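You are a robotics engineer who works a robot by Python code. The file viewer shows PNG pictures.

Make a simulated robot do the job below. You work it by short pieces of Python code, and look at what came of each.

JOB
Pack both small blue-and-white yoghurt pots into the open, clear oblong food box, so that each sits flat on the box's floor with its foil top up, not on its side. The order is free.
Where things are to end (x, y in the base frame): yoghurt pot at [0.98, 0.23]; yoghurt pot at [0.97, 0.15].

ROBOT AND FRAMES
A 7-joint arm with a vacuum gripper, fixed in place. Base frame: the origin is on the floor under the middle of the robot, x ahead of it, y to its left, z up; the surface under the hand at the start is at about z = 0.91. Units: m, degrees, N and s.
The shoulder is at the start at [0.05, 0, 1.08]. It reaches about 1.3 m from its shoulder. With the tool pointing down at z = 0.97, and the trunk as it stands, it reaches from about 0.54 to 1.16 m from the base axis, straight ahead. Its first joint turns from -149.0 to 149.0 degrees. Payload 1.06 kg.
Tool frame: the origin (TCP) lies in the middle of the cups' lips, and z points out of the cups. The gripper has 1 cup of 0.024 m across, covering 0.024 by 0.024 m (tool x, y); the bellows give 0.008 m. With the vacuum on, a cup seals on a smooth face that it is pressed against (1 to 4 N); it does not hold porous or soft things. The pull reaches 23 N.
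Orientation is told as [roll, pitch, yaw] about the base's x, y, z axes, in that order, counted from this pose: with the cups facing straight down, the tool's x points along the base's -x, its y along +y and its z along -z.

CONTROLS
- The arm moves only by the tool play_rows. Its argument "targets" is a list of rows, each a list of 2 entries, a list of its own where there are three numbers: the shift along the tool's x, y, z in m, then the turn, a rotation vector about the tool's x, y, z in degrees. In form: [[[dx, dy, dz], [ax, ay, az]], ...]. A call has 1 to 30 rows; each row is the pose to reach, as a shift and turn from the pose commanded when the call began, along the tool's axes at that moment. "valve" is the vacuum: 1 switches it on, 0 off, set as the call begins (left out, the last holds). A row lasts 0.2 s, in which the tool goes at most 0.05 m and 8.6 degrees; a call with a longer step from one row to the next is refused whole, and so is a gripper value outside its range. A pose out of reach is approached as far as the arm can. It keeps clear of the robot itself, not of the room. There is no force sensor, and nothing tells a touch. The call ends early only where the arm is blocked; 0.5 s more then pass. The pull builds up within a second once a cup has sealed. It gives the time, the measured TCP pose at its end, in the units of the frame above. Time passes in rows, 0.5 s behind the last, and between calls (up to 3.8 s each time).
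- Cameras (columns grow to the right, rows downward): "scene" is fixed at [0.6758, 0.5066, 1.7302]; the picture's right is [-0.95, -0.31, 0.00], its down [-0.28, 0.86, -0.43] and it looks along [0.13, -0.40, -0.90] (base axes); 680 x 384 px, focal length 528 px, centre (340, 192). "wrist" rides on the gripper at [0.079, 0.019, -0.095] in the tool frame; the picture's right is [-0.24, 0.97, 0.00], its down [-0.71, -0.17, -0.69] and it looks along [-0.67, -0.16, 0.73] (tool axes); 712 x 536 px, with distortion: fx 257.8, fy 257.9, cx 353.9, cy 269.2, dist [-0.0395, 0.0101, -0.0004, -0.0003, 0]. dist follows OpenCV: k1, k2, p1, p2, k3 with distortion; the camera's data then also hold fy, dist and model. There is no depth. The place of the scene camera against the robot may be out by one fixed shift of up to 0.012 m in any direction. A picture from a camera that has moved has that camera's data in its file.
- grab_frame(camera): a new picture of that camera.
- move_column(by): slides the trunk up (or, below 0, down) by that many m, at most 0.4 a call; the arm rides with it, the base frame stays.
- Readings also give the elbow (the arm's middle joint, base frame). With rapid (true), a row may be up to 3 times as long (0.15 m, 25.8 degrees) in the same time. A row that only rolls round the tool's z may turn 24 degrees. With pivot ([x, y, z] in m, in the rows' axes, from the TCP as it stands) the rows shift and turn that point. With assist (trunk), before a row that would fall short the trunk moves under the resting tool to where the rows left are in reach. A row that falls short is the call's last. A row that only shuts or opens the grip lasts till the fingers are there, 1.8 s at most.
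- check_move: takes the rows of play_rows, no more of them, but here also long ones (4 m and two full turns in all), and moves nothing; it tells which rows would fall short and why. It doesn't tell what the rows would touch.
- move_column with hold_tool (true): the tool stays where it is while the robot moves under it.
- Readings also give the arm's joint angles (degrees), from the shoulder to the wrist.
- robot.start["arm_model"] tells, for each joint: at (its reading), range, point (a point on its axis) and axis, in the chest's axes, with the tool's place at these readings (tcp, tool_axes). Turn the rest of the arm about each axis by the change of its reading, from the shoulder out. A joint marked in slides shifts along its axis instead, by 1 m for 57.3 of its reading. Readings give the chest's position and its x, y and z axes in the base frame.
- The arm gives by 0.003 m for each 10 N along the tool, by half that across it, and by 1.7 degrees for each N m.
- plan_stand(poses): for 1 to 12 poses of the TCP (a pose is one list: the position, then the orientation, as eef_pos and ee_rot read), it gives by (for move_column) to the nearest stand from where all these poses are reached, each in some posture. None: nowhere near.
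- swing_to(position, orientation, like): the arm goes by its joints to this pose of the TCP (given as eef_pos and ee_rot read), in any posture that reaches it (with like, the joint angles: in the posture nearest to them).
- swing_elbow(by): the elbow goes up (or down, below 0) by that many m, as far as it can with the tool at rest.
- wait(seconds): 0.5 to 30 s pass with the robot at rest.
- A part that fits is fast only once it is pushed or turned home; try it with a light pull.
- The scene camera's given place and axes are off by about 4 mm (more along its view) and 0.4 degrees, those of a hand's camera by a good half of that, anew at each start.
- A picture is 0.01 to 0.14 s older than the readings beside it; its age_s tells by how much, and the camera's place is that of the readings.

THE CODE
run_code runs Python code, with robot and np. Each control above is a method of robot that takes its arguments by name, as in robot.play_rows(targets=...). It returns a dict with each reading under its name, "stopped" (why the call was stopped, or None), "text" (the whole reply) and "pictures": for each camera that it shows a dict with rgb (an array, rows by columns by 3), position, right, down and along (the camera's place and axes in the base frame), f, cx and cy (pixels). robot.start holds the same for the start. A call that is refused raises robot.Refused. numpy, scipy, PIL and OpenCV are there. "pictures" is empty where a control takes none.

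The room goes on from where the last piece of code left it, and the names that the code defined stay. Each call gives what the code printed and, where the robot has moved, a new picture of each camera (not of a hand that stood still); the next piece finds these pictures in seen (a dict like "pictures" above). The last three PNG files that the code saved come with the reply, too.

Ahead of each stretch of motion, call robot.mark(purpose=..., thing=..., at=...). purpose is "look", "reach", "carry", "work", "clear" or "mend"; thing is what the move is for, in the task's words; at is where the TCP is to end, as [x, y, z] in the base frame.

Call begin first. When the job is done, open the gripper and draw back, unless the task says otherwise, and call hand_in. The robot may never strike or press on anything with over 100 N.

Request:
begin()

```text
The code runs in /workdir/runs/start0.
t: 0.0
eef_pos: [0.6478, 0.2005, 1.132]
ee_rot: [0.1, 0.1, 0.0]
joint angles: [-18.6, 111.3, 5.6, 5.6, 0.0, -111.3, 18.6]
elbow: [0.5604, 0.171, 1.2881]
trunk travel left (down, up): [-0.575, 0.135]
chest position: [0.0008, -0.0003, 1.0803]
chest axes: [[1.0, 0.0, 0.0], [0.0, 1.0, -0.0001], [0.0, 0.0001, 1.0]]
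at 0 s; pictures: scene, wrist
```

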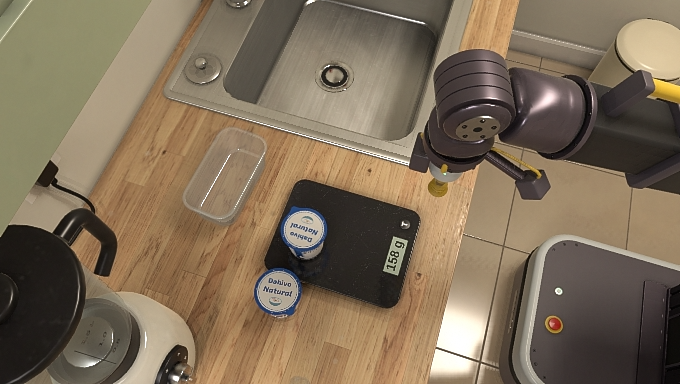

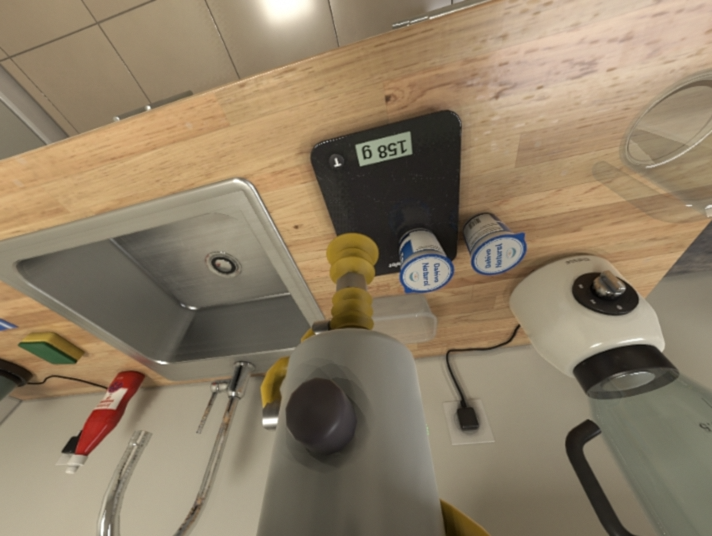

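```python
from PIL import Image
import cv2
print(robot.start.keys())
for k,v in robot.start['pictures'].items():
    print(k,{a:b for a,b in v.items() if a!='rgb'})
print(robot.start['arm_model'])
S=robot.start['pictures']['scene']; W=robot.start['pictures']['wrist']
def crop(p,box,s,name):
    im=Image.fromarray(np.asarray(p['rgb']).astype(np.uint8)).crop(box)
    im=im.resize((im.width*s,im.height*s),Image.BICUBIC); im.save(name)
crop(S,(170,110,350,330),5,'a.png')
crop(W,(340,190,560,360),5,'b.png')
```

```text
dict_keys(['stopped', 'text', 't', 'eef_pos', 'ee_rot', 'joint angles', 'elbow', 'trunk travel left (down, up)', 'chest position', 'chest axes', 'pictures', 'arm_model'])
scene {'position': array([0.6758, 0.5066, 1.7302]), 'right': array([-0.9499, -0.3124,  0.    ]), 'down': array([-0.2826,  0.8593, -0.4262]), 'along': array([ 0.1332, -0.4049, -0.9046]), 'f': 527.5, 'cx': 340.0, 'cy': 192.0, 'age_s': 0.042}
wrist {'position': array([0.5687, 0.2206, 1.228 ]), 'right': array([ 0.2353,  0.9719, -0.0014]), 'down': array([ 0.7076, -0.1704,  0.6857]), 'along': array([ 0.6663, -0.1624, -0.7278]), 'f': 257.8, 'cx': 353.9, 'cy': 269.2, 'fy': 257.9, 'dist': array([-0.0395,  0.0101, -0.0004, -0.0003,  0.    ]), 'model': 'radial', 'age_s': 0.024}
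{'at': [-18.56, 111.29, 5.64, 5.64, 0.0, -111.29, 18.56], 'range': [[-147.0, 147.0], [38.0, 138.0], [0.0, 18.0], [0.0, 18.0], [-164.0, 164.0], [-115.0, 115.0], [-172.0, 172.0]], 'point': [[0.05, -0.0001, -0.1299], [0.05, -0.0001, 0.0001], [0.4549, 0.1358, 0.1665], [0.5595, 0.1709, 0.2096], [0.5595, 0.1709, 0.2096], [0.6478, 0.2006, 0.2459], [0.6478, 0.2006, 0.1809]], 'axis': [[0.0, 0.0001, -1.0], [0.3183, -0.948, -0.0001], [0.8833, 0.2965, 0.3632], [0.8833, 0.2965, 0.3632], [0.8833, 0.2965, 0.3632], [0.3182, -0.948, 0.0], [0.0001, 0.0001, -1.0]], 'slides': [False, False, True, True, False, False, False], 'tcp': [0.6478, 0.2006, 0.0529], 'tool_axes': [[-1.0, 0.0, -0.0001], [0.0, 1.0, 0.0001], [0.0001, 0.0001, -1.0]]}
at 0 s; pictures: a.png, b.png
```

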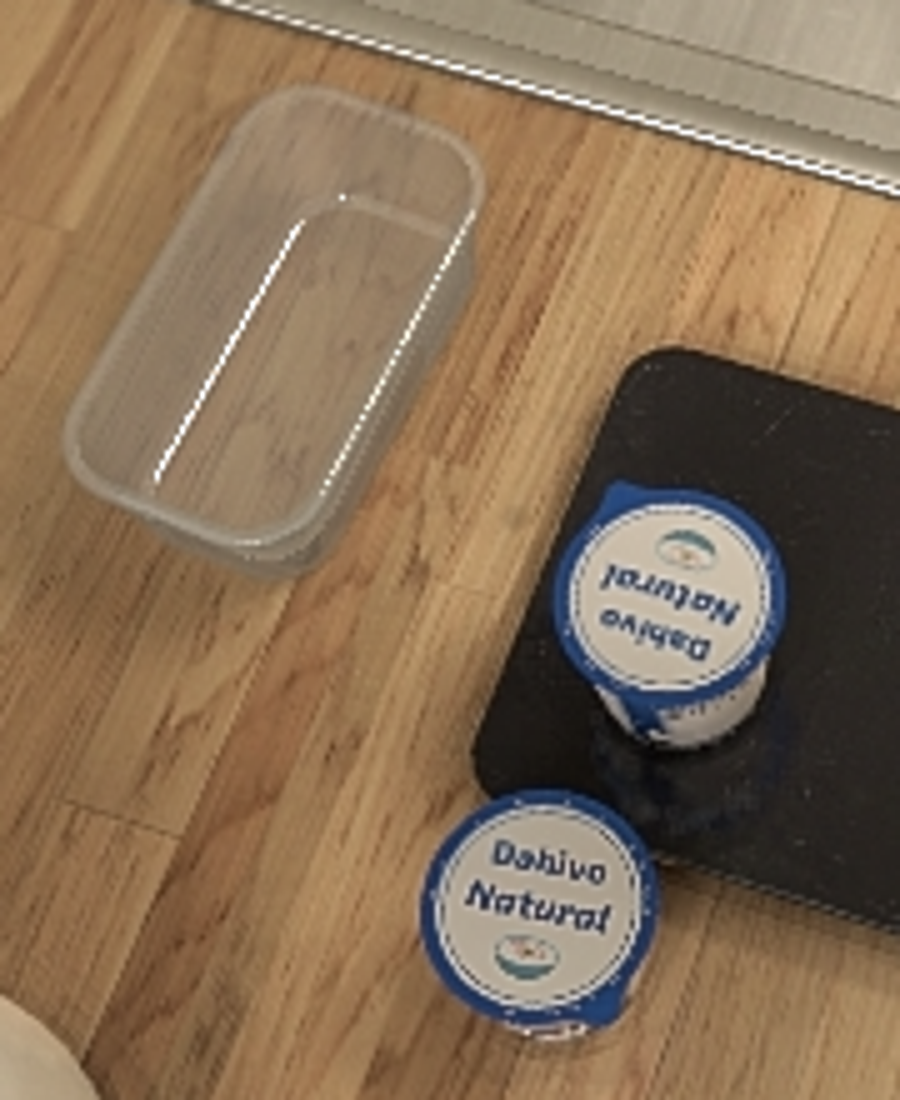

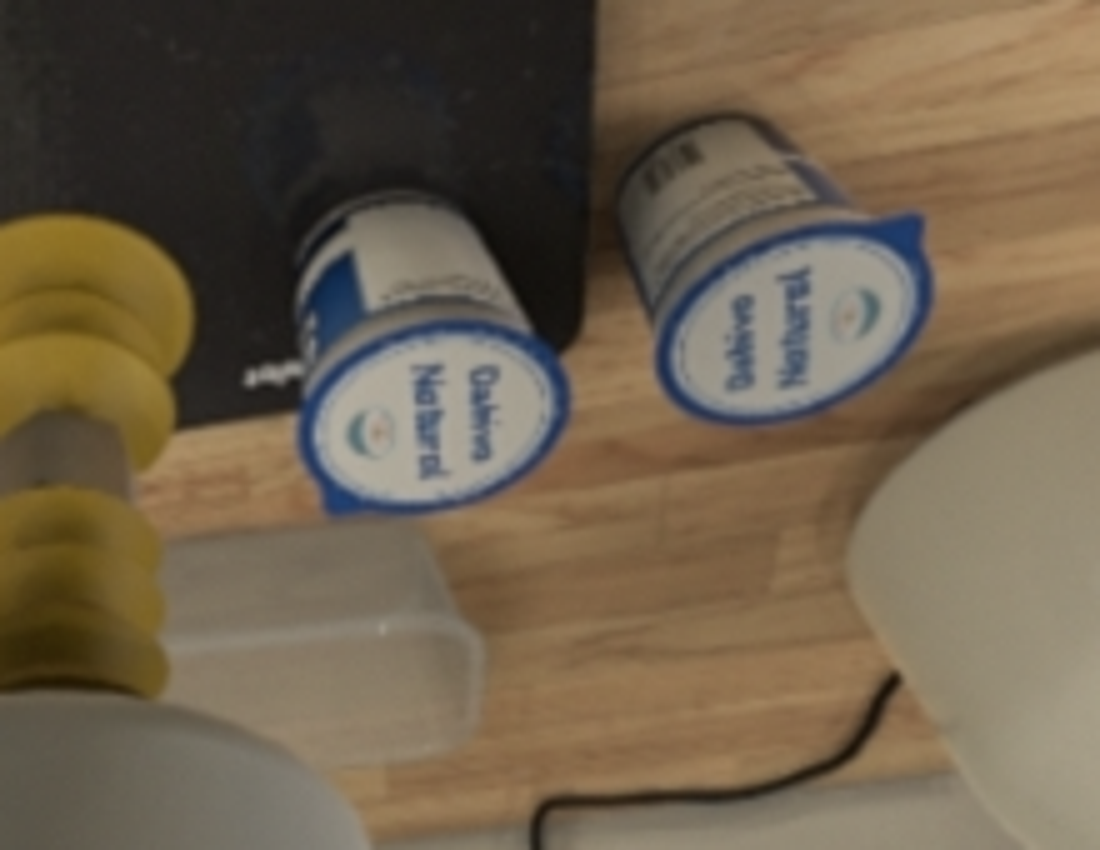

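```python
from scipy.optimize import least_squares
from scipy.ndimage import map_coordinates
def Kd(p):
    K=np.array([[p['f'],0,p['cx']],[0,p.get('fy',p['f']),p['cy']],[0,0,1.]])
    d=np.array(p.get('dist',np.zeros(5)),float)
    return K,d
def Rm(p): return np.array([p['right'],p['down'],p['along']],float)
def ray(p,uv):
    K,d=Kd(p); uv=np.atleast_2d(np.array(uv,float))
    n=cv2.undistortPoints(uv.reshape(-1,1,2),K,d).reshape(-1,2)
    v=np.c_[n,np.ones(len(n))]@Rm(p)
    return v/np.linalg.norm(v,axis=1)[:,None]
def onz(p,uv,z):
    v=ray(p,uv); o=np.array(p['position']); return o+v*((z-o[2])/v[:,2])[:,None]
def proj(p,X):
    K,d=Kd(p); X=np.atleast_2d(np.array(X,float))
    c=(X-np.array(p['position']))@Rm(p).T
    return cv2.projectPoints(c,np.zeros(3),np.zeros(3),K,d)[0].reshape(-1,2)
def tri(obs):
    A=np.zeros((3,3));b=np.zeros(3);L=[]
    for p,uv in obs:
        v=ray(p,uv)[0];o=np.array(p['position']);M=np.eye(3)-np.outer(v,v);A+=M;b+=M@o;L.append((M,o))
    X=np.linalg.solve(A,b)
    return X.round(4),[round(float(np.linalg.norm(M@(X-o))),4) for M,o in L]
sa=lambda x,y:(170+x/5-.5,110+y/5-.5)
wb=lambda x,y:(340+x/5-.5,190+y/5-.5)
print('A logo',tri([(S,sa(686,551)),(W,wb(372,433))]))
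print('A ctr',tri([(S,sa(669,597)),(W,wb(434,418))]))
print('A tab',tri([(S,sa(614,482)),(W,wb(328,514))]))
print('B logo',tri([(S,sa(526,955)),(W,wb(855,313))]))
print('B ctr',tri([(S,sa(540,908)),(W,wb(793,323))]))
print('B tab',tri([(S,sa(612,1024)),(W,wb(918,216))]))
print('T button',tri([(S,(405,224)),(W,(336.5,161))]))
print('display',tri([(S,(395.5,255)),(W,(384,148.5))]))
print('drain',tri([(S,(334.5,75.5)),(W,(223,263))]))
print('cup',proj(S,[robot.start['eef_pos']]),proj(W,[robot.start['eef_pos']]))
def ringpts(p,c0,z,r0=0.034,n=90):
    # white->blue inner edge and blue outer edge
    img=np.asarray(p['rgb']).astype(float)
    bl=img[...,2]-img[...,0]
    out=[]
    for a in np.linspace(0,2*np.pi,n,endpoint=False):
        rs=np.linspace(r0*0.7,r0*1.3,80)
        X=np.c_[c0[0]+rs*np.cos(a),c0[1]+rs*np.sin(a),np.full(80,z)]
        uv=proj(p,X); v=map_coordinates(bl,[uv[:,1],uv[:,0]],order=1)
        w=np.clip(v-0.6*v.max(),0,None)
        if v.max()>25: out.append((uv*w[:,None]).sum(0)/w.sum())
    return np.array(out)
crop(S,(400,120,480,220),8,'a.png')
```

```text
A logo (array([0.8164, 0.2384, 0.9925]), [0.0026, 0.0026])
A ctr (array([0.816 , 0.2541, 0.9917]), [0.0031, 0.0031])
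A tab (array([0.8451, 0.224 , 0.9927]), [0.0026, 0.0026])
B logo (array([0.8201, 0.3648, 0.9759]), [0.003, 0.003])
B ctr (array([0.8216, 0.3503, 0.974 ]), [0.003, 0.003])
B tab (array([0.7901, 0.3749, 0.9763]), [0.0021, 0.0021])
T button (array([0.6734, 0.1727, 0.9305]), [0.0027, 0.0027])
display (array([0.6733, 0.2279, 0.9296]), [0.0029, 0.0029])
drain (array([ 0.9333, -0.2331,  0.7152]), [0.0008, 0.0008])
cup [[437.48745297 191.8675232 ]] [[352.28438795 256.02037141]]
at 0 s; pictures: a.png
```

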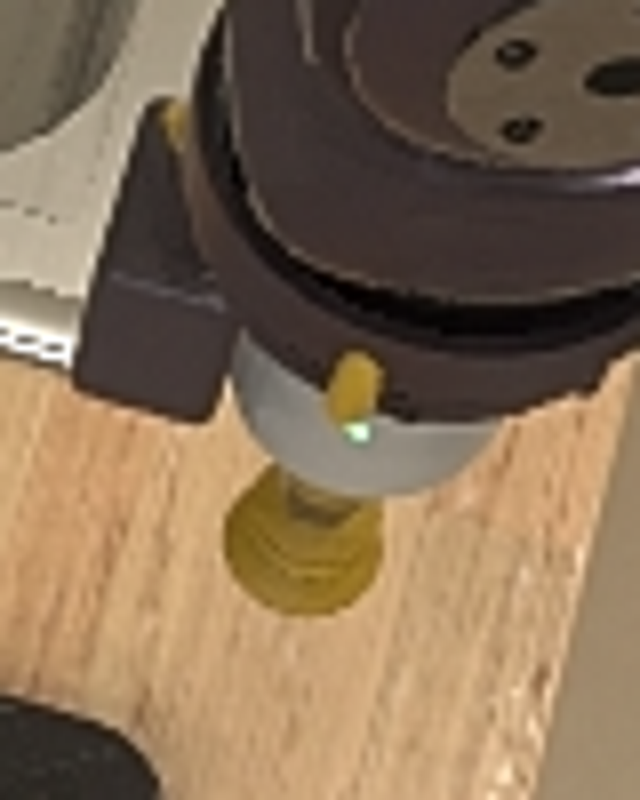

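```python
rim_s=[(300,90),(350,99),(400,118),(450,142),(474,168),(480,195),(470,220),(430,290),(400,345),(360,420),(325,490),(300,525),(250,545),(200,534),(150,514),(100,488),(76,462),(72,435),(85,400),(130,320),(180,232),(235,135),(262,104)]
rim_s=np.array([sa(*q) for q in rim_s])+.5
rim_w=np.array([wb(*q) for q in [(175,655),(250,645),(320,635),(383,626),(430,621),(462,630),(478,655),(476,700),(466,738),(430,755),(370,762)]])
def rr_sdf(P,cx,cy,th,a,b,r):
    c,s=np.cos(th),np.sin(th); d=P[:,:2]-[cx,cy]
    q=np.abs(np.c_[d@[c,s],d@[-s,c]])-[a-r,b-r]
    return np.linalg.norm(np.clip(q,0,None),axis=1)+np.clip(q.max(1),None,0)-r
S2=dict(S); S2['position']=S['position']+np.array([-0.001,-0.005,0])
for SS in (S,S2):
    def res(x):
        return np.r_[rr_sdf(onz(SS,rim_s,x[6]),*x[:6]),rr_sdf(onz(W,rim_w,x[6]),*x[:6])]
    r=least_squares(res,[0.975,0.19,0,0.045,0.085,0.02,0.97]);print(r.x.round(4),np.degrees(r.x[2]),np.abs(r.fun).max())
    print('A ctr',tri([(SS,np.array(sa(669,597))+.5),(W,wb(434,418))]))
    print('B ctr',tri([(SS,np.array(sa(540,908))+.5),(W,wb(793,323))]))
    for nm,c,z in (('A',(0.816,0.254),0.992),('B',(0.8216,0.3503),0.975)):
        for p in (SS,W):
            c0=onz(p,{('A',1):sa(669,597),('B',1):sa(540,908),('A',0):wb(434,418),('B',0):wb(793,323)}[(nm,int(p is SS))],z)[0]
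            P=onz(p,ringpts(p,c0,z,0.031)+(.5 if p is SS else 0),z)
            f=least_squares(lambda x:np.linalg.norm(P[:,:2]-x[:2],axis=1)-x[2],[*c0[:2],0.03],loss='soft_l1',f_scale=0.0005)
            print(nm,p is SS,f.x.round(4),len(P))
crop(W,(310,215,400,345),8,'a.png')
```

```text
[ 0.9765  0.1884 -0.0478  0.0429  0.08    0.023   0.9663] -2.7385051100781017 0.0021087261345718172
A ctr (array([0.8152, 0.2544, 0.9922]), [0.0026, 0.0026])
B ctr (array([0.821 , 0.3505, 0.9743]), [0.0025, 0.0025])
A True [0.8167 0.2515 0.0328] 90
A False [0.815  0.2559 0.0321] 83
B True [0.8228 0.3479 0.0324] 90
B False [0.8205 0.3516 0.0318] 81
[ 0.9746  0.185  -0.0423  0.0429  0.0808  0.0228  0.9679] -2.423470360345483 0.0039037054725406285
A ctr (array([0.8124, 0.2525, 0.9963]), [0.0044, 0.0044])
B ctr (array([0.8181, 0.3475, 0.9785]), [0.004, 0.004])
A True [0.8157 0.2465 0.0328] 90
A False [0.815  0.2559 0.0321] 83
B True [0.8218 0.3429 0.0324] 90
B False [0.8205 0.3516 0.0318] 81
at 0 s; pictures: a.png
```

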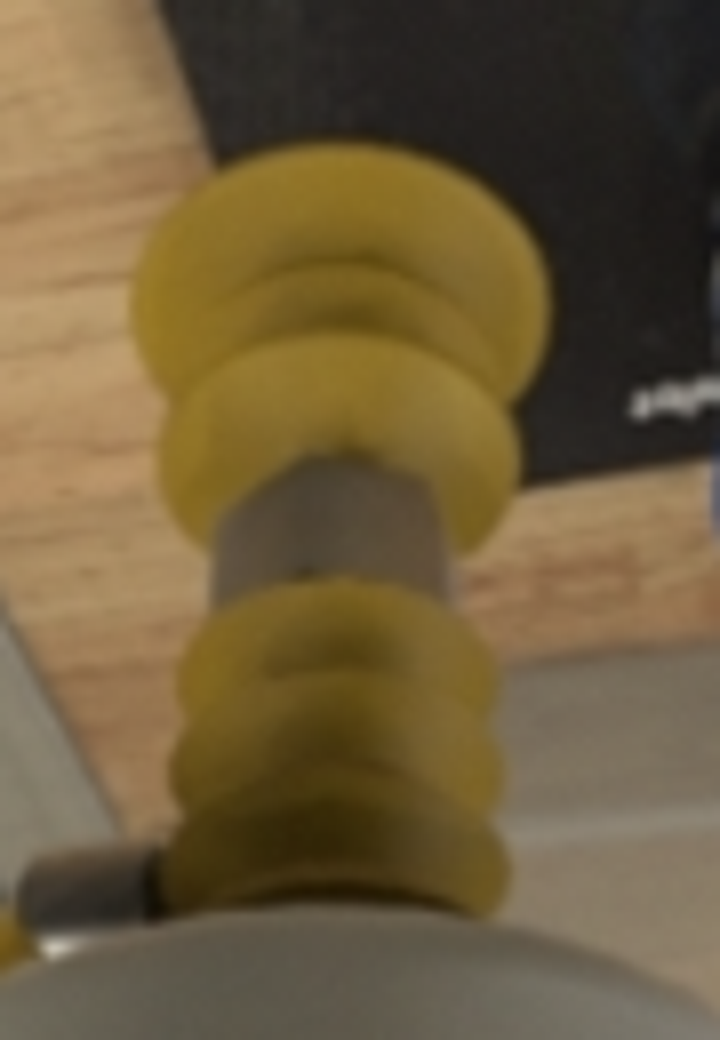

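```python
S2=dict(S); S2['position']=S['position']+np.array([-0.0005,0.0048,0])
SS=S2
r=least_squares(res,[0.975,0.19,0,0.045,0.085,0.02,0.97]);print(r.x.round(4),np.degrees(r.x[2]),np.abs(r.fun).max()); box=r.x
print('A ctr',tri([(SS,np.array(sa(669,597))+.5),(W,wb(434,418))]))
print('B ctr',tri([(SS,np.array(sa(540,908))+.5),(W,wb(793,323))]))
print('T',tri([(SS,(405,224)),(W,(336.5,161))]))
print('floor pts',onz(SS,np.array([sa(*q) for q in [(157,482),(230,350),(300,222),(343,198),(400,215),(445,232),(280,577),(200,552),(470,290)]])+.5,0.912).round(4))
def rr_pts(cx,cy,th,a,b,r,z):
    P=[]
    for k,(sx,sy) in enumerate([(1,1),(-1,1),(-1,-1),(1,-1)]):
        for t in np.linspace(0,np.pi/2,8)+k*np.pi/2: P.append([sx*(a-r)+r*np.cos(t),sy*(b-r)+r*np.sin(t)])
    P=np.array(P+[P[0]]);c,s=np.cos(th),np.sin(th)
    return np.c_[P@np.array([[c,s],[-s,c]])+[cx,cy],np.full(len(P),z)]
def circ(c,r): 
    t=np.linspace(0,2*np.pi,60); return np.c_[c[0]+r*np.cos(t),c[1]+r*np.sin(t),np.full(60,c[2])]
def over(p,box_,s,curves,name,off=0.0):
    im=np.array(Image.fromarray(np.asarray(p['rgb']).astype(np.uint8)).crop(box_).resize(((box_[2]-box_[0])*s,(box_[3]-box_[1])*s),Image.BICUBIC))
    for C in curves:
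        uv=(proj(p,C)+off-box_[:2])*s
        cv2.polylines(im,[uv.round().astype(np.int32)],False,(255,0,0),1,cv2.LINE_AA)
    Image.fromarray(im).save(name)
cs=[rr_pts(*box),rr_pts(box[0],box[1],box[2],0.036,0.072,0.018,0.911),circ((0.816,0.256,0.989),0.0345),circ((0.821,0.352,0.972),0.0345),circ((0.821,0.352,0.91),0.025),circ((0.816,0.256,0.927),0.025),circ(robot.start['eef_pos'],0.012)]
over(S2,(170,110,350,330),5,cs,'a.png')
over(W,(310,190,560,360),5,cs,'b.png',0.5)
print(robot.plan_stand(poses=[[0.816,0.256,0.985,0,0,0],[0.975,0.152,1.07,0,0,0],[0.975,0.152,0.97,0,0,0],[0.821,0.352,0.968,0,0,0],[0.98,0.23,0.97,0,0,0],[0.98,0.23,1.07,0,0,0]]))
```

```text
[ 0.9765  0.192  -0.053   0.0428  0.0791  0.0229  0.9659] -3.0366031573545373 0.0026356474467547353
A ctr (array([0.8163, 0.2564, 0.9894]), [0.0006, 0.0006])
B ctr (array([0.8224, 0.3532, 0.9711]), [0.0006, 0.0006])
T (array([0.674 , 0.1734, 0.9248]), [0.0007, 0.0007])
floor pts [[1.0102 0.2441 0.912 ]
 [1.0071 0.1905 0.912 ]
 [1.0042 0.1361 0.912 ]
 [0.9935 0.1223 0.912 ]
 [0.9716 0.1224 0.912 ]
 [0.9538 0.1238 0.912 ]
 [0.9569 0.2629 0.912 ]
 [0.9859 0.263  0.912 ]
 [0.9368 0.1426 0.912 ]]
{'stopped': None, 'text': 'by: 0.1', 'by': 0.1, 'pictures': {}}
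at 0 s; pictures: scene, wrist, a.png, b.png
```

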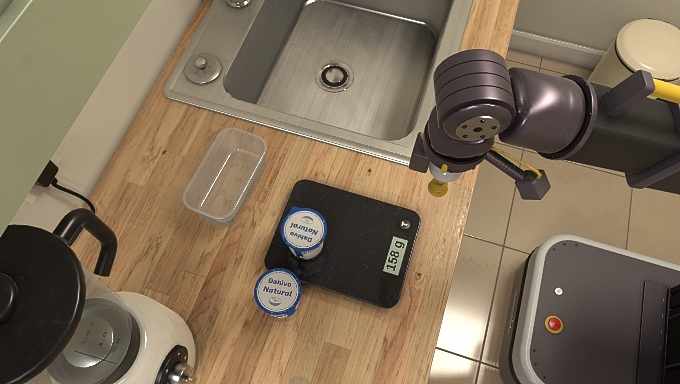

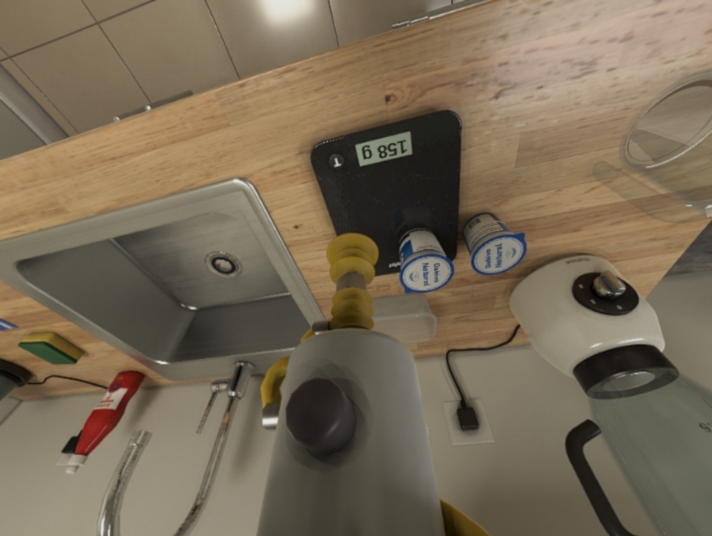

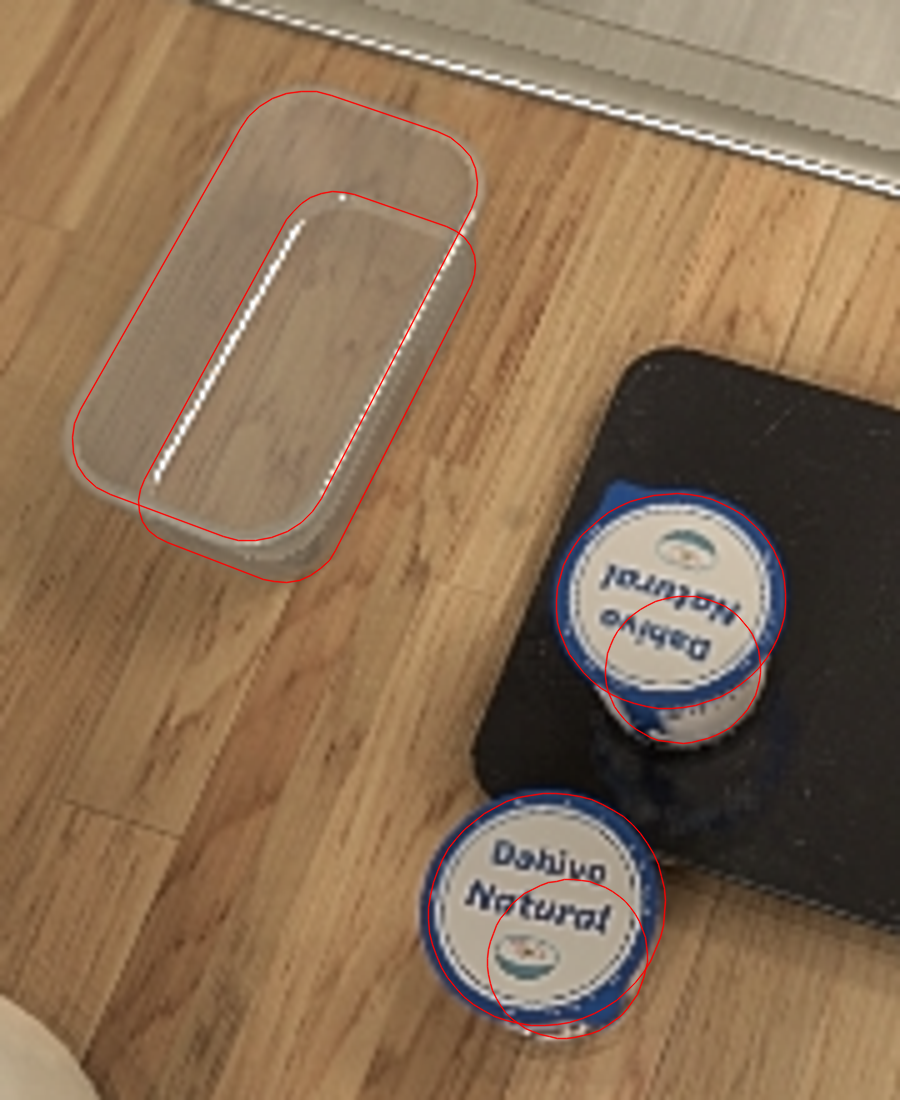

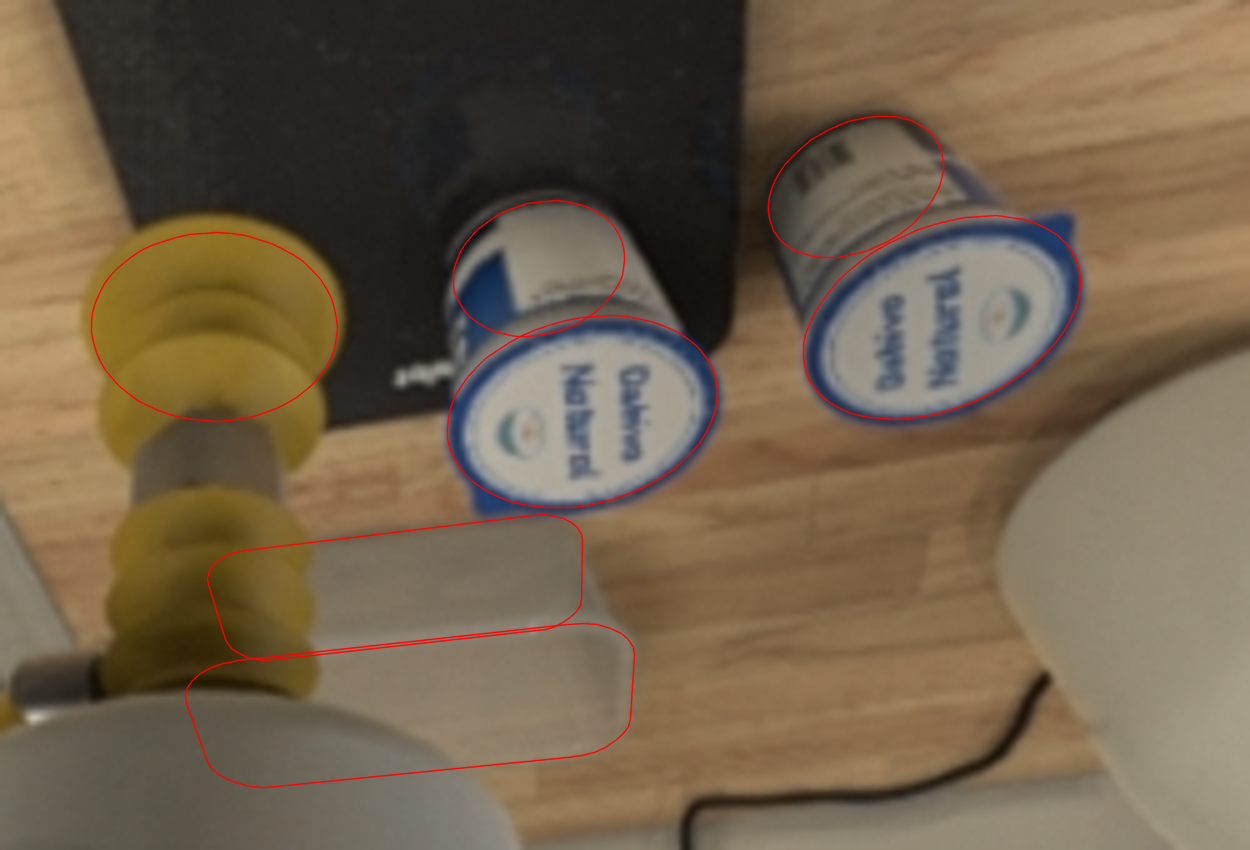

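```python
from scipy.spatial.transform import Rotation as Rot
R0=np.diag([-1.,1,-1])
cmd=np.array(robot.start['eef_pos'],float)
def rows_for(P,base=None):
    base=cmd if base is None else base
    return [[list(map(float,R0.T@(np.array(p)-base))),[0.,0.,0.]] for p in P]
P=[(0.816,0.256,1.02),(0.816,0.256,0.985),(0.816,0.256,1.06),(0.975,0.154,1.06),(0.975,0.154,0.97),(0.975,0.154,1.03),(0.822,0.353,1.02),(0.822,0.353,0.966),(0.822,0.353,1.06),(0.979,0.23,1.06),(0.979,0.23,0.97),(0.93,0.23,1.1)]
print(robot.check_move(targets=rows_for(P))['text'])
for p in P: print(p,robot.plan_stand(poses=[[*p,0,0,0]])['text'])
```

```text
every row is in reach
(0.816, 0.256, 1.02) by: 0.0
(0.816, 0.256, 0.985) by: 0.0
(0.816, 0.256, 1.06) by: 0.0
(0.975, 0.154, 1.06) by: 0.1
(0.975, 0.154, 0.97) by: 0.0
(0.975, 0.154, 1.03) by: 0.1
(0.822, 0.353, 1.02) by: 0.0
(0.822, 0.353, 0.966) by: 0.0
(0.822, 0.353, 1.06) by: 0.0
(0.979, 0.23, 1.06) by: 0.1
(0.979, 0.23, 0.97) by: 0.0
(0.93, 0.23, 1.1) by: 0.1
at 0 s; pictures: scene, wrist
```

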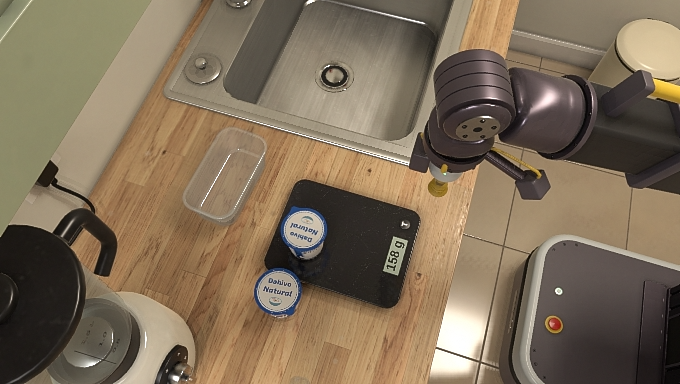

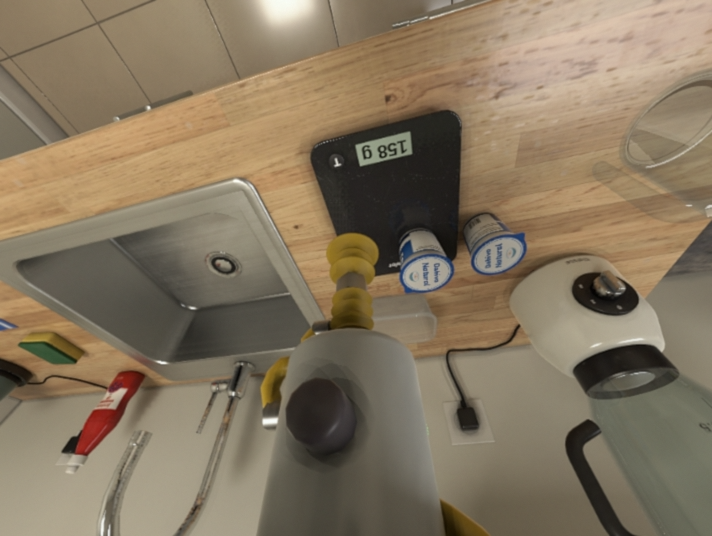

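```python
from scipy.special import comb
def bez(C,n=200):
    C=np.array(C,float);k=len(C)-1;t=np.linspace(0,1,n)[:,None]
    return sum(comb(k,i)*t**i*(1-t)**(k-i)*C[i] for i in range(k+1))
def timed(D,vmax=0.04,acc=0.013,end=None):
    D=np.array(D);s=np.r_[0,np.cumsum(np.linalg.norm(np.diff(D,axis=0),axis=1))];L=s[-1]
    ss=np.linspace(0,L,2001);m=(ss[1:]+ss[:-1])/2
    v=np.minimum(vmax,np.minimum(np.sqrt(2*acc*m),np.sqrt(2*(end or acc)*(L-m))))
    t=np.r_[0,np.cumsum(np.diff(ss)/v)];n=int(np.ceil(t[-1]))
    q=np.interp(np.linspace(0,t[-1],n+1)[1:],t,ss)
    return np.c_[[np.interp(q,s,D[:,i]) for i in range(3)]].T
def go(P,valve=None):
    global cmd
    kw={} if valve is None else {'valve':valve}
    r=robot.play_rows(targets=rows_for(P),**kw)
    cmd=np.array(P[-1],float)
    print(len(P),'rows; cmd',cmd.round(4),'\n',r['text'])
    return r
tgt=np.array([0.8163,0.2564,1.010])
robot.mark(purpose='reach',thing='yoghurt pot on the scale',at=[0.8163,0.2564,0.986])
r1=go(timed(bez([cmd,(0.76,0.238,1.11),(tgt[0],tgt[1],1.07),tgt])),valve=0)
```

```text
9 rows; cmd [0.8163 0.2564 1.01  ] 
 t: 2.4
eef_pos: [0.816, 0.2567, 1.0104]
ee_rot: [0.1, 0.1, 0.0]
joint angles: [-18.6, 98.7, 9.7, 9.7, 0.0, -98.7, 18.6]
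elbow: [0.723, 0.2253, 1.1919]
joints allow a turn about the tool's z of: [150.0, -190.0]
trunk travel left (down, up): [-0.575, 0.135]
chest position: [0.0008, -0.0003, 1.0803]
chest axes: [[1.0, 0.0, 0.0], [0.0, 1.0, -0.0001], [0.0, 0.0001, 1.0]]
at 2 s; pictures: scene, wrist
```

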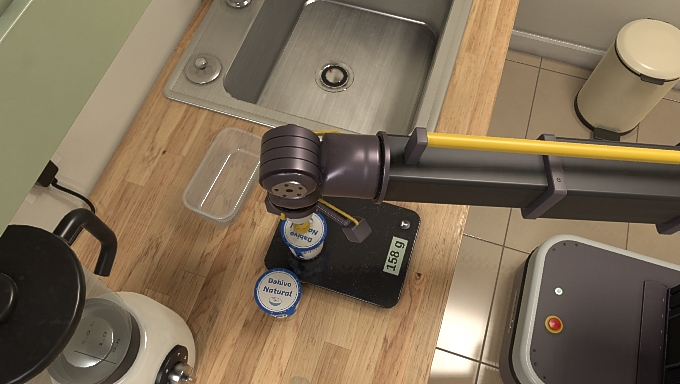

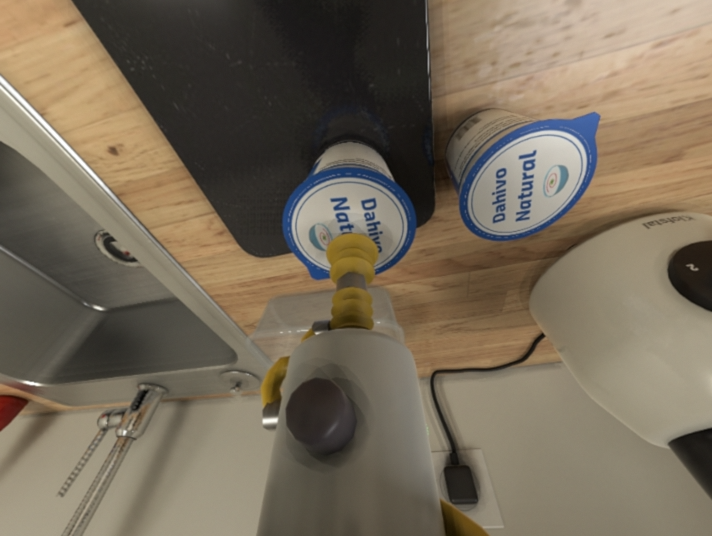

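```python
W1=seen['wrist'];S1=seen['scene']
print({a:b for a,b in W1.items() if a!='rgb'})
def fitlid(views,c0,r0=0.032):
    c=np.array(c0,float)
    for it in range(3):
        U=[ringpts(p,c,c[2],r0*0.98)+o for p,o in views]
        def f(x): return np.concatenate([np.linalg.norm(onz(p,u,x[2])[:,:2]-x[:2],axis=1)-x[3] for (p,o),u in zip(views,U)])
        q=least_squares(f,[*c,r0],loss='soft_l1',f_scale=0.0003);c=q.x[:3]
    return q.x.round(4),round(float(np.median(np.abs(q.fun))),5)
for nm,c in (('A',(0.8163,0.2564,0.989)),('B',(0.8224,0.3532,0.971))):
    print(nm,'W,W1',fitlid([(W,0),(W1,0)],c))
    print(nm,'S2,W1',fitlid([(S2,.5),(W1,0)],c))
    print(nm,'S2,W',fitlid([(S2,.5),(W,0)],c))
    print(nm,'W1',fitlid([(W1,0)],c))
S1c=dict(S1);S1c['position']=S2['position']
cs=[rr_pts(*box),rr_pts(box[0],box[1],box[2],0.036,0.072,0.018,0.911),circ((0.8163,0.2564,0.989),0.0345),circ((0.8224,0.3532,0.971),0.0345),circ((0.8224,0.3532,0.91),0.025),circ((0.8163,0.2564,0.927),0.025),circ(r1['eef_pos'],0.012)]
over(W1,(230,90,620,390),3,cs,'b.png',0.5)
over(S1c,(260,180,350,270),8,cs,'a.png')
```

```text
{'position': array([0.7378, 0.2767, 1.1059]), 'right': array([ 2.347e-01,  9.720e-01, -5.000e-04]), 'down': array([ 0.7066, -0.1703,  0.6868]), 'along': array([ 0.6676, -0.1615, -0.7268]), 'f': 257.8, 'cx': 353.9, 'cy': 269.2, 'fy': 257.9, 'dist': array([-0.0395,  0.0101, -0.0004, -0.0003,  0.    ]), 'model': 'radial', 'age_s': 0.034}
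A W,W1 (array([0.8135, 0.2556, 0.9941, 0.0324]), 0.00034)
A S2,W1 (array([0.8162, 0.2553, 0.9907, 0.0333]), 0.00046)
A S2,W (array([0.8164, 0.256 , 0.9908, 0.0326]), 0.00032)
Traceback (most recent call last):
  File "code7", line 9, in fitlid
    q=least_squares(f,[*c,r0],loss='soft_l1',f_scale=0.0003);c=q.x[:3]
  File "code7", line 8, in f
    def f(x): return np.concatenate([np.linalg.norm(onz(p,u,x[2])[:,:2]-x[:2],axis=1)-x[3] for (p,o),u in zip(views,U)])
                                                    ~~~^^^^^^^^^^
  File "code2", line 15, in onz
    v=ray(p,uv); o=np.array(p['position']); return o+v*((z-o[2])/v[:,2])[:,None]
  File "code2", line 11, in ray
    n=cv2.undistortPoints(uv.reshape(-1,1,2),K,d).reshape(-1,2)
      ~~~~~~~~~~~~~~~~~~~^^^^^^^^^^^^^^^^^^^^^^^^
cv2.error: OpenCV(4.12.0) /io/opencv/modules/calib3d/src/undistort.dispatch.cpp:347: error: (-215:Assertion failed) CV_IS_MAT(_src) && CV_IS_MAT(_dst) && (_src->rows == 1 || _src->cols == 1) && (_dst->rows == 1 || _dst->cols == 1) && _src->cols + _src->rows - 1 == _dst->rows + _dst->cols - 1 && (CV_MAT_TYPE(_src->type) == CV_32FC2 || CV_MAT_TYPE(_src->type) == CV_64FC2) && (CV_MAT_TYPE(_dst->type) == CV_32FC2 || CV_MAT_TYPE(_dst->type) == CV_64FC2) in function 'cvUndistortPointsInternal'
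at 2 s; pictures: none, as the robot has not moved
```

```python
S1c=dict(S1);S1c['position']=S2['position']
cs=[rr_pts(*box),rr_pts(box[0],box[1],box[2],0.036,0.072,0.018,0.911),circ((0.8163,0.2564,0.989),0.0345),circ((0.8224,0.3532,0.971),0.0345),circ((0.8224,0.3532,0.91),0.025),circ((0.8163,0.2564,0.927),0.025),circ(r1['eef_pos'],0.012)]
over(W1,(230,90,620,390),3,cs,'b.png',0.5)
over(S1c,(260,180,350,270),8,cs,'a.png')
crop(W1,(230,260,430,380),6,'c.png')
```

```text
at 2 s; pictures: b.png, a.png, c.png
```

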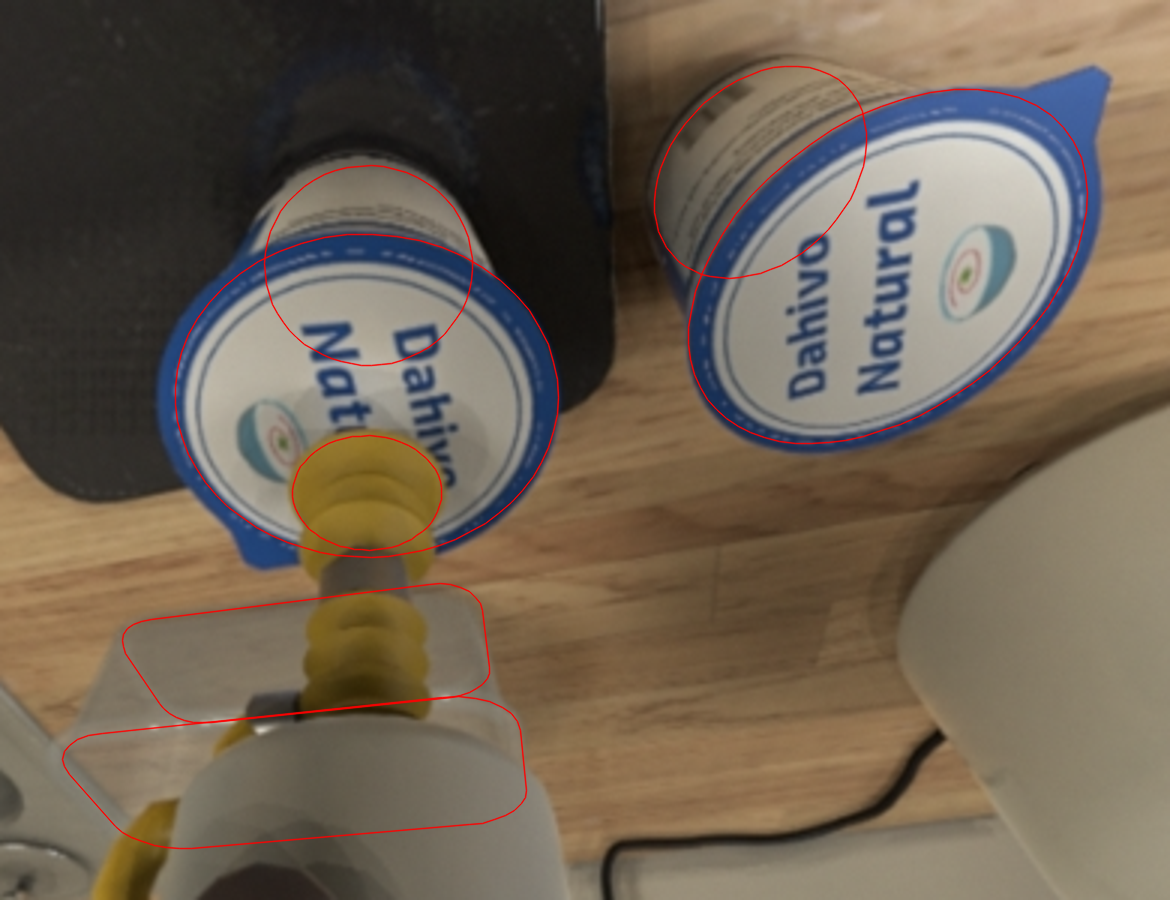

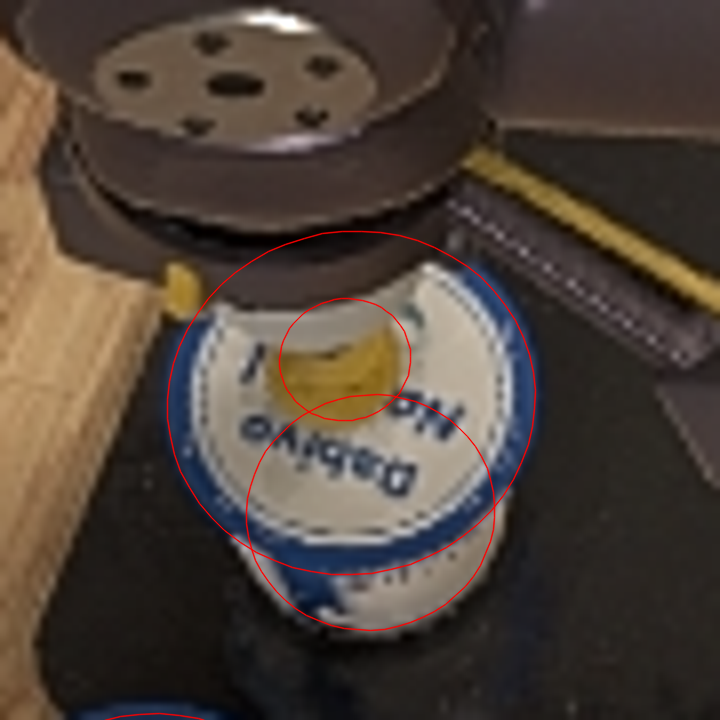

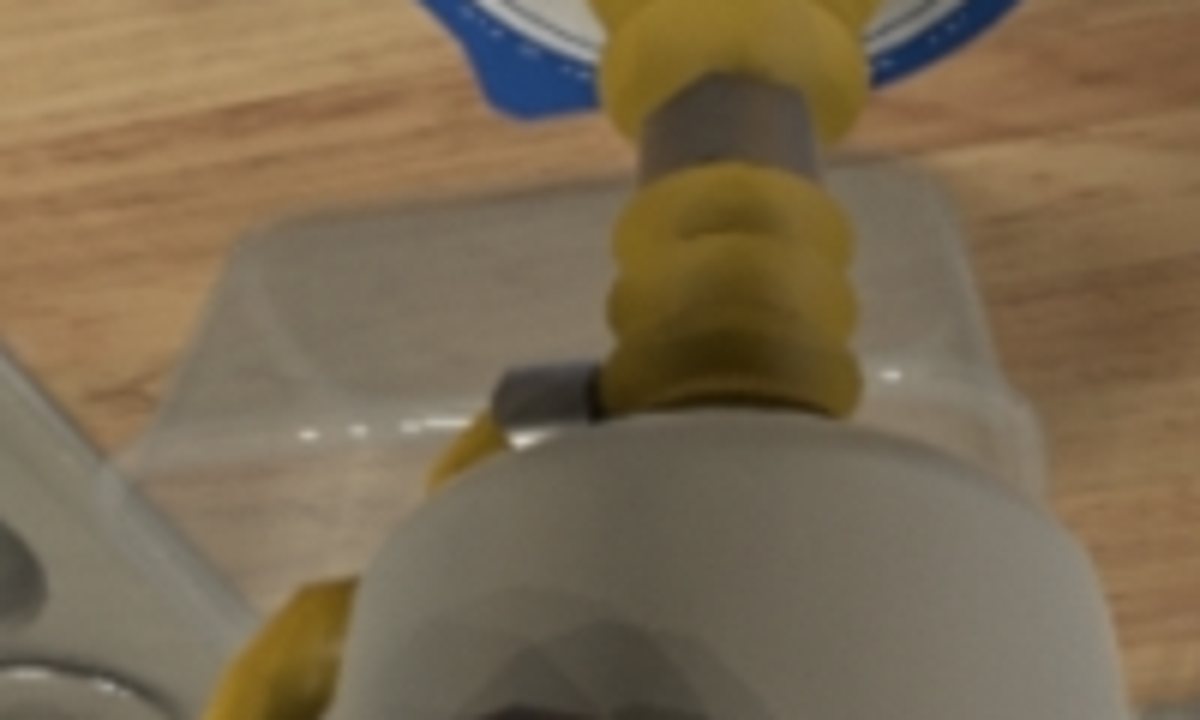

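```python
def edgepts(p,c,rw,ro,n=120,off=0.):
    img=np.asarray(p['rgb']).astype(float); R_=img[...,0]; bl=img[...,2]-img[...,0]
    I=[];O=[]
    for a in np.linspace(0,2*np.pi,n,endpoint=False):
        rs=np.linspace(rw-0.006,ro+0.006,160)
        X=np.c_[c[0]+rs*np.cos(a),c[1]+rs*np.sin(a),np.full(len(rs),c[2])]
        uv=proj(p,X)-off; v=map_coordinates(bl,[uv[:,1],uv[:,0]],order=1)
        k=v.argmax()
        if v[k]<30 or k<15 or k>145: continue
        lo=np.median(v[:12]); hi=np.median(v[-12:])
        if lo<-45 or lo>15: continue
        t=(v[k]+lo)/2; j=k
        while j>0 and v[j]>t: j-=1
        if j>0: I.append(uv[j]+(uv[j+1]-uv[j])*(t-v[j])/(v[j+1]-v[j])+off)
        if hi<15:
            t=(v[k]+hi)/2; j=k
            while j<159 and v[j]>t: j+=1
            if j<159: O.append(uv[j]+(uv[j-1]-uv[j])*(t-v[j])/(v[j-1]-v[j])+off)
    return np.array(I),np.array(O)
def adj(p,x,hand):
    q=dict(p); Rr=Rot.from_rotvec(np.radians(x[3:6])).as_matrix()
    q['position']=np.array(p['position'])+x[:3]
    for k in ('right','down','along'): q[k]=Rr@np.array(p[k])
    return q
cA=np.array([0.8155,0.2555,0.991]);cB=np.array([0.8215,0.353,0.973])
E={}
for nm,c in (('A',cA),('B',cB)):
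    for vn,p,p2,off in (('S',S,S2,.5),('W',W,W,0),('W1',W1,W1,0)):
        E[nm,vn]=edgepts(p2,c,0.030,0.0355,off=off); print(nm,vn,[len(e) for e in E[nm,vn]])
V={'S':S,'W':W,'W1':W1}
cupW=np.array([(310+x/8-.5,215+y/8-.5) for x,y in [(130,305),(145,245),(185,193),(250,155),(340,141),(430,158),(500,202),(540,255),(552,315),(540,370),(140,360)]])
cupS0=np.array([(400+x/8,120+y/8) for x,y in [(223,545),(232,582),(262,608),(305,617),(350,605),(376,578),(384,545)]])
cupS1=np.array([(260+x/8,180+y/8) for x,y in [(267,375),(283,404),(310,419),(340,422),(375,408),(395,380),(399,345)]])
rim_w1=np.array([(230+x/6-.5,260+y/6-.5) for x,y in [(108,482),(150,457),(220,446),(308,435),(430,424),(890,376),(960,385),(1015,410),(1036,460),(150,535)]])
def cam(vn,x): return adj(V[vn],x[:6] if vn=='S' else x[6:12],vn!='S')
def F(x):
    out=[x[:3]/0.008,x[3:6]/0.35,x[6:9]/0.002,x[9:12]/0.2]
    for (nm,vn),(I,O) in E.items():
        c=x[12:15] if nm=='A' else x[15:18]; p=cam(vn,x)
        sg={'S':0.0012,'W':0.0015,'W1':0.0007}[vn]*1.5
        b={'S':x[20],'W':x[21],'W1':0}[vn]
        out.append((np.linalg.norm(onz(p,I,c[2])[:,:2]-c[:2],axis=1)-x[18]+b)/sg)
        out.append((np.linalg.norm(onz(p,O,c[2])[:,:2]-c[:2],axis=1)-x[19]-b)/sg)
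    e0=np.array(W['position'])+[0.079,-0.019,-0.095]; e1=np.array(r1['eef_pos']); 
    e0=np.array(robot.start['eef_pos'])
    for p,u,e,sg in ((cam('W1',x),cupW,e1,0.0012),(cam('S',x),cupS0,e0,0.0015),(cam('S',x),cupS1,e1,0.0015)):
        out.append((np.linalg.norm(onz(p,u,e[2]+0.0005)[:,:2]-e[:2],axis=1)-x[22])/sg)
    for vn,u in (('S',rim_s),('W',rim_w),('W1',rim_w1)):
        out.append(rr_sdf(onz(cam(vn,x),u,x[29]),*x[23:29])/0.003)
    return np.concatenate(out)
x0=np.r_[np.zeros(12),cA,cB,0.03,0.0355,0,0,0.0125,box]
q=least_squares(F,x0,loss='soft_l1',x_scale='jac');X=q.x
np.set_printoptions(suppress=True,linewidth=150)
print('scene',X[:6].round(4),'wrist',X[6:12].round(4));print('A',X[12:15].round(4),'B',X[15:18].round(4),X[18:23].round(4));print('box',X[23:].round(4))
print(np.sqrt(np.diag(np.linalg.inv(q.jac.T@q.jac))).round(4), np.median(np.abs(q.fun)))
```

```text
A S [120, 111]
A W [99, 92]
A W1 [95, 93]
B S [120, 120]
B W [87, 87]
B W1 [120, 118]
scene [ 0.0011 -0.0003 -0.0042  0.2112  0.0237 -0.4299] wrist [ 0.0005 -0.0004 -0.0001  0.2111 -0.1935 -0.0602]
A [0.8139 0.2558 0.9956] B [0.821  0.3511 0.9778] [0.0298 0.0344 0.0005 0.0006 0.0125]
box [ 0.9714  0.1923 -0.0681  0.0424  0.0776  0.0217  0.9707]
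[0.0036 0.0038 0.0027 0.2849 0.264  0.19   0.0007 0.0005 0.0011 0.1611 0.073  0.1182 0.0008 0.0005 0.0012 0.0008 0.0006 0.0013 0.0001 0.0001 0.0001
 0.0001 0.0004 0.0018 0.0013 0.016  0.0008 0.0013 0.0035 0.0019] 0.11040619980705522
at 2 s; pictures: none, as the robot has not moved
```

```python
def rect(p,off,z,xr=(0.60,1.18),yr=(0.0,0.62),st=0.001):
    xs=np.arange(*xr,st);ys=np.arange(*yr,st);gx,gy=np.meshgrid(xs,ys,indexing='ij')
    P=np.c_[gx.ravel(),gy.ravel(),np.full(gx.size,z)]
    uv=proj(p,P)-off
    dep=(P-p['position'])@np.array(p['along']); uv[dep<0.05]=-10
    return cv2.remap(np.asarray(p['rgb']).astype(np.uint8),uv[:,0].reshape(gx.shape).astype(np.float32),uv[:,1].reshape(gx.shape).astype(np.float32),cv2.INTER_CUBIC)
RS={vn:rect(cam(vn,X),.5 if vn=='S' else 0,0.912) for vn in V}
Image.fromarray(np.hstack([RS['S'],RS['W'],RS['W1']])).save('a.png')
def hp(im):
    g=cv2.cvtColor(im,cv2.COLOR_RGB2GRAY).astype(np.float32); return cv2.GaussianBlur(g,(0,0),1.2)-cv2.GaussianBlur(g,(0,0),6)
def wood(im):
    f=im.astype(float);return ((f[...,0]-f[...,2])>22)&(f[...,2]>0.3*f[...,0])&(f[...,0]>70)
def matches(a,b,h=16,sr=9):
    A,B=hp(a),hp(b);wa,wb_=wood(a),wood(b);M=[]
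    for i in range(h+sr,A.shape[0]-h-sr,12):
        for j in range(h+sr,A.shape[1]-h-sr,12):
            if wa[i-h-4:i+h+4,j-h-4:j+h+4].mean()<.995 or wb_[i-h-4:i+h+4,j-h-4:j+h+4].mean()<.995: continue
            c=cv2.matchTemplate(B[i-h-sr:i+h+sr+1,j-h-sr:j+h+sr+1],A[i-h:i+h+1,j-h:j+h+1],cv2.TM_CCOEFF_NORMED)
            u,v=np.unravel_index(c.argmax(),c.shape)
            if c.max()<0.75 or not(0<u<2*sr and 0<v<2*sr): continue
            cu=c[u-1,v]-2*c[u,v]+c[u+1,v];cv_=c[u,v-1]-2*c[u,v]+c[u,v+1]
            if min(-cu,-cv_)<0.012: continue
            du=u-sr-(c[u+1,v]-c[u-1,v])/2/cu;dv=v-sr-(c[u,v+1]-c[u,v-1])/2/cv_
            M.append((i,j,du,dv,c.max()))
    return np.array(M).reshape(-1,5)
MM={}
for a,b in (('S','W'),('S','W1'),('W','W1')):
    M=matches(RS[a],RS[b]);print(a,b,len(M),np.median(M[:,2:4],0),M[:,2:4].std(0),M[:,:2].min(0),M[:,:2].max(0))
    Pa=np.c_[0.6+M[:,0]*.001,M[:,1]*.001,np.full(len(M),.912)];Pb=Pa+np.c_[M[:,2:4]*.001,np.zeros(len(M))]
    MM[a,b]=(proj(cam(a,X),Pa),proj(cam(b,X),Pb))
def F2(x):
    out=[F(x[:30])]
    for (a,b),(ua,ub) in MM.items():
        out.append((onz(cam(a,x),ua,x[30])-onz(cam(b,x),ub,x[30]))[:,:2].ravel()/0.0015)
    return np.concatenate(out)
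q=least_squares(F2,np.r_[X,0.912],loss='soft_l1',x_scale='jac');X2=q.x
print('scene',X2[:6].round(4),'wrist',X2[6:12].round(4));print('A',X2[12:15].round(4),'B',X2[15:18].round(4),X2[18:23].round(4));print('box',X2[23:].round(4))
print(np.sqrt(np.diag(np.linalg.inv(q.jac.T@q.jac))).round(4), np.median(np.abs(q.fun)))
```

```text
S W 178 [-0.86353008 -1.490777  ] [0.51764485 0.94515508] [25. 85.] [553. 457.]
S W1 165 [ 0.1929068 -0.4083811] [0.47198486 0.49428529] [121.  85.] [481. 433.]
W W1 185 [0.72465962 0.60083929] [0.93301674 1.38068119] [121.  85.] [553. 517.]
scene [-0.0076 -0.001  -0.0035  0.2399 -0.5812 -0.0535] wrist [ 0.0017 -0.0008 -0.002   0.1953 -0.3047  0.0723]
A [0.8152 0.2556 0.9943] B [0.8221 0.3509 0.9762] [0.0298 0.0344 0.0005 0.0007 0.0123]
box [ 0.9751  0.1916 -0.0641  0.0429  0.0784  0.0219  0.9684  0.9087]
[0.0016 0.0014 0.0015 0.111  0.1001 0.0788 0.0007 0.0005 0.0012 0.0692 0.0285 0.0539 0.0007 0.0005 0.0012 0.0007 0.0005 0.0012 0.0001 0.0001 0.0001
 0.0001 0.0004 0.0014 0.0011 0.0155 0.0008 0.0012 0.0035 0.0016 0.0012] 0.1484306874029107
at 2 s; pictures: a.png
```

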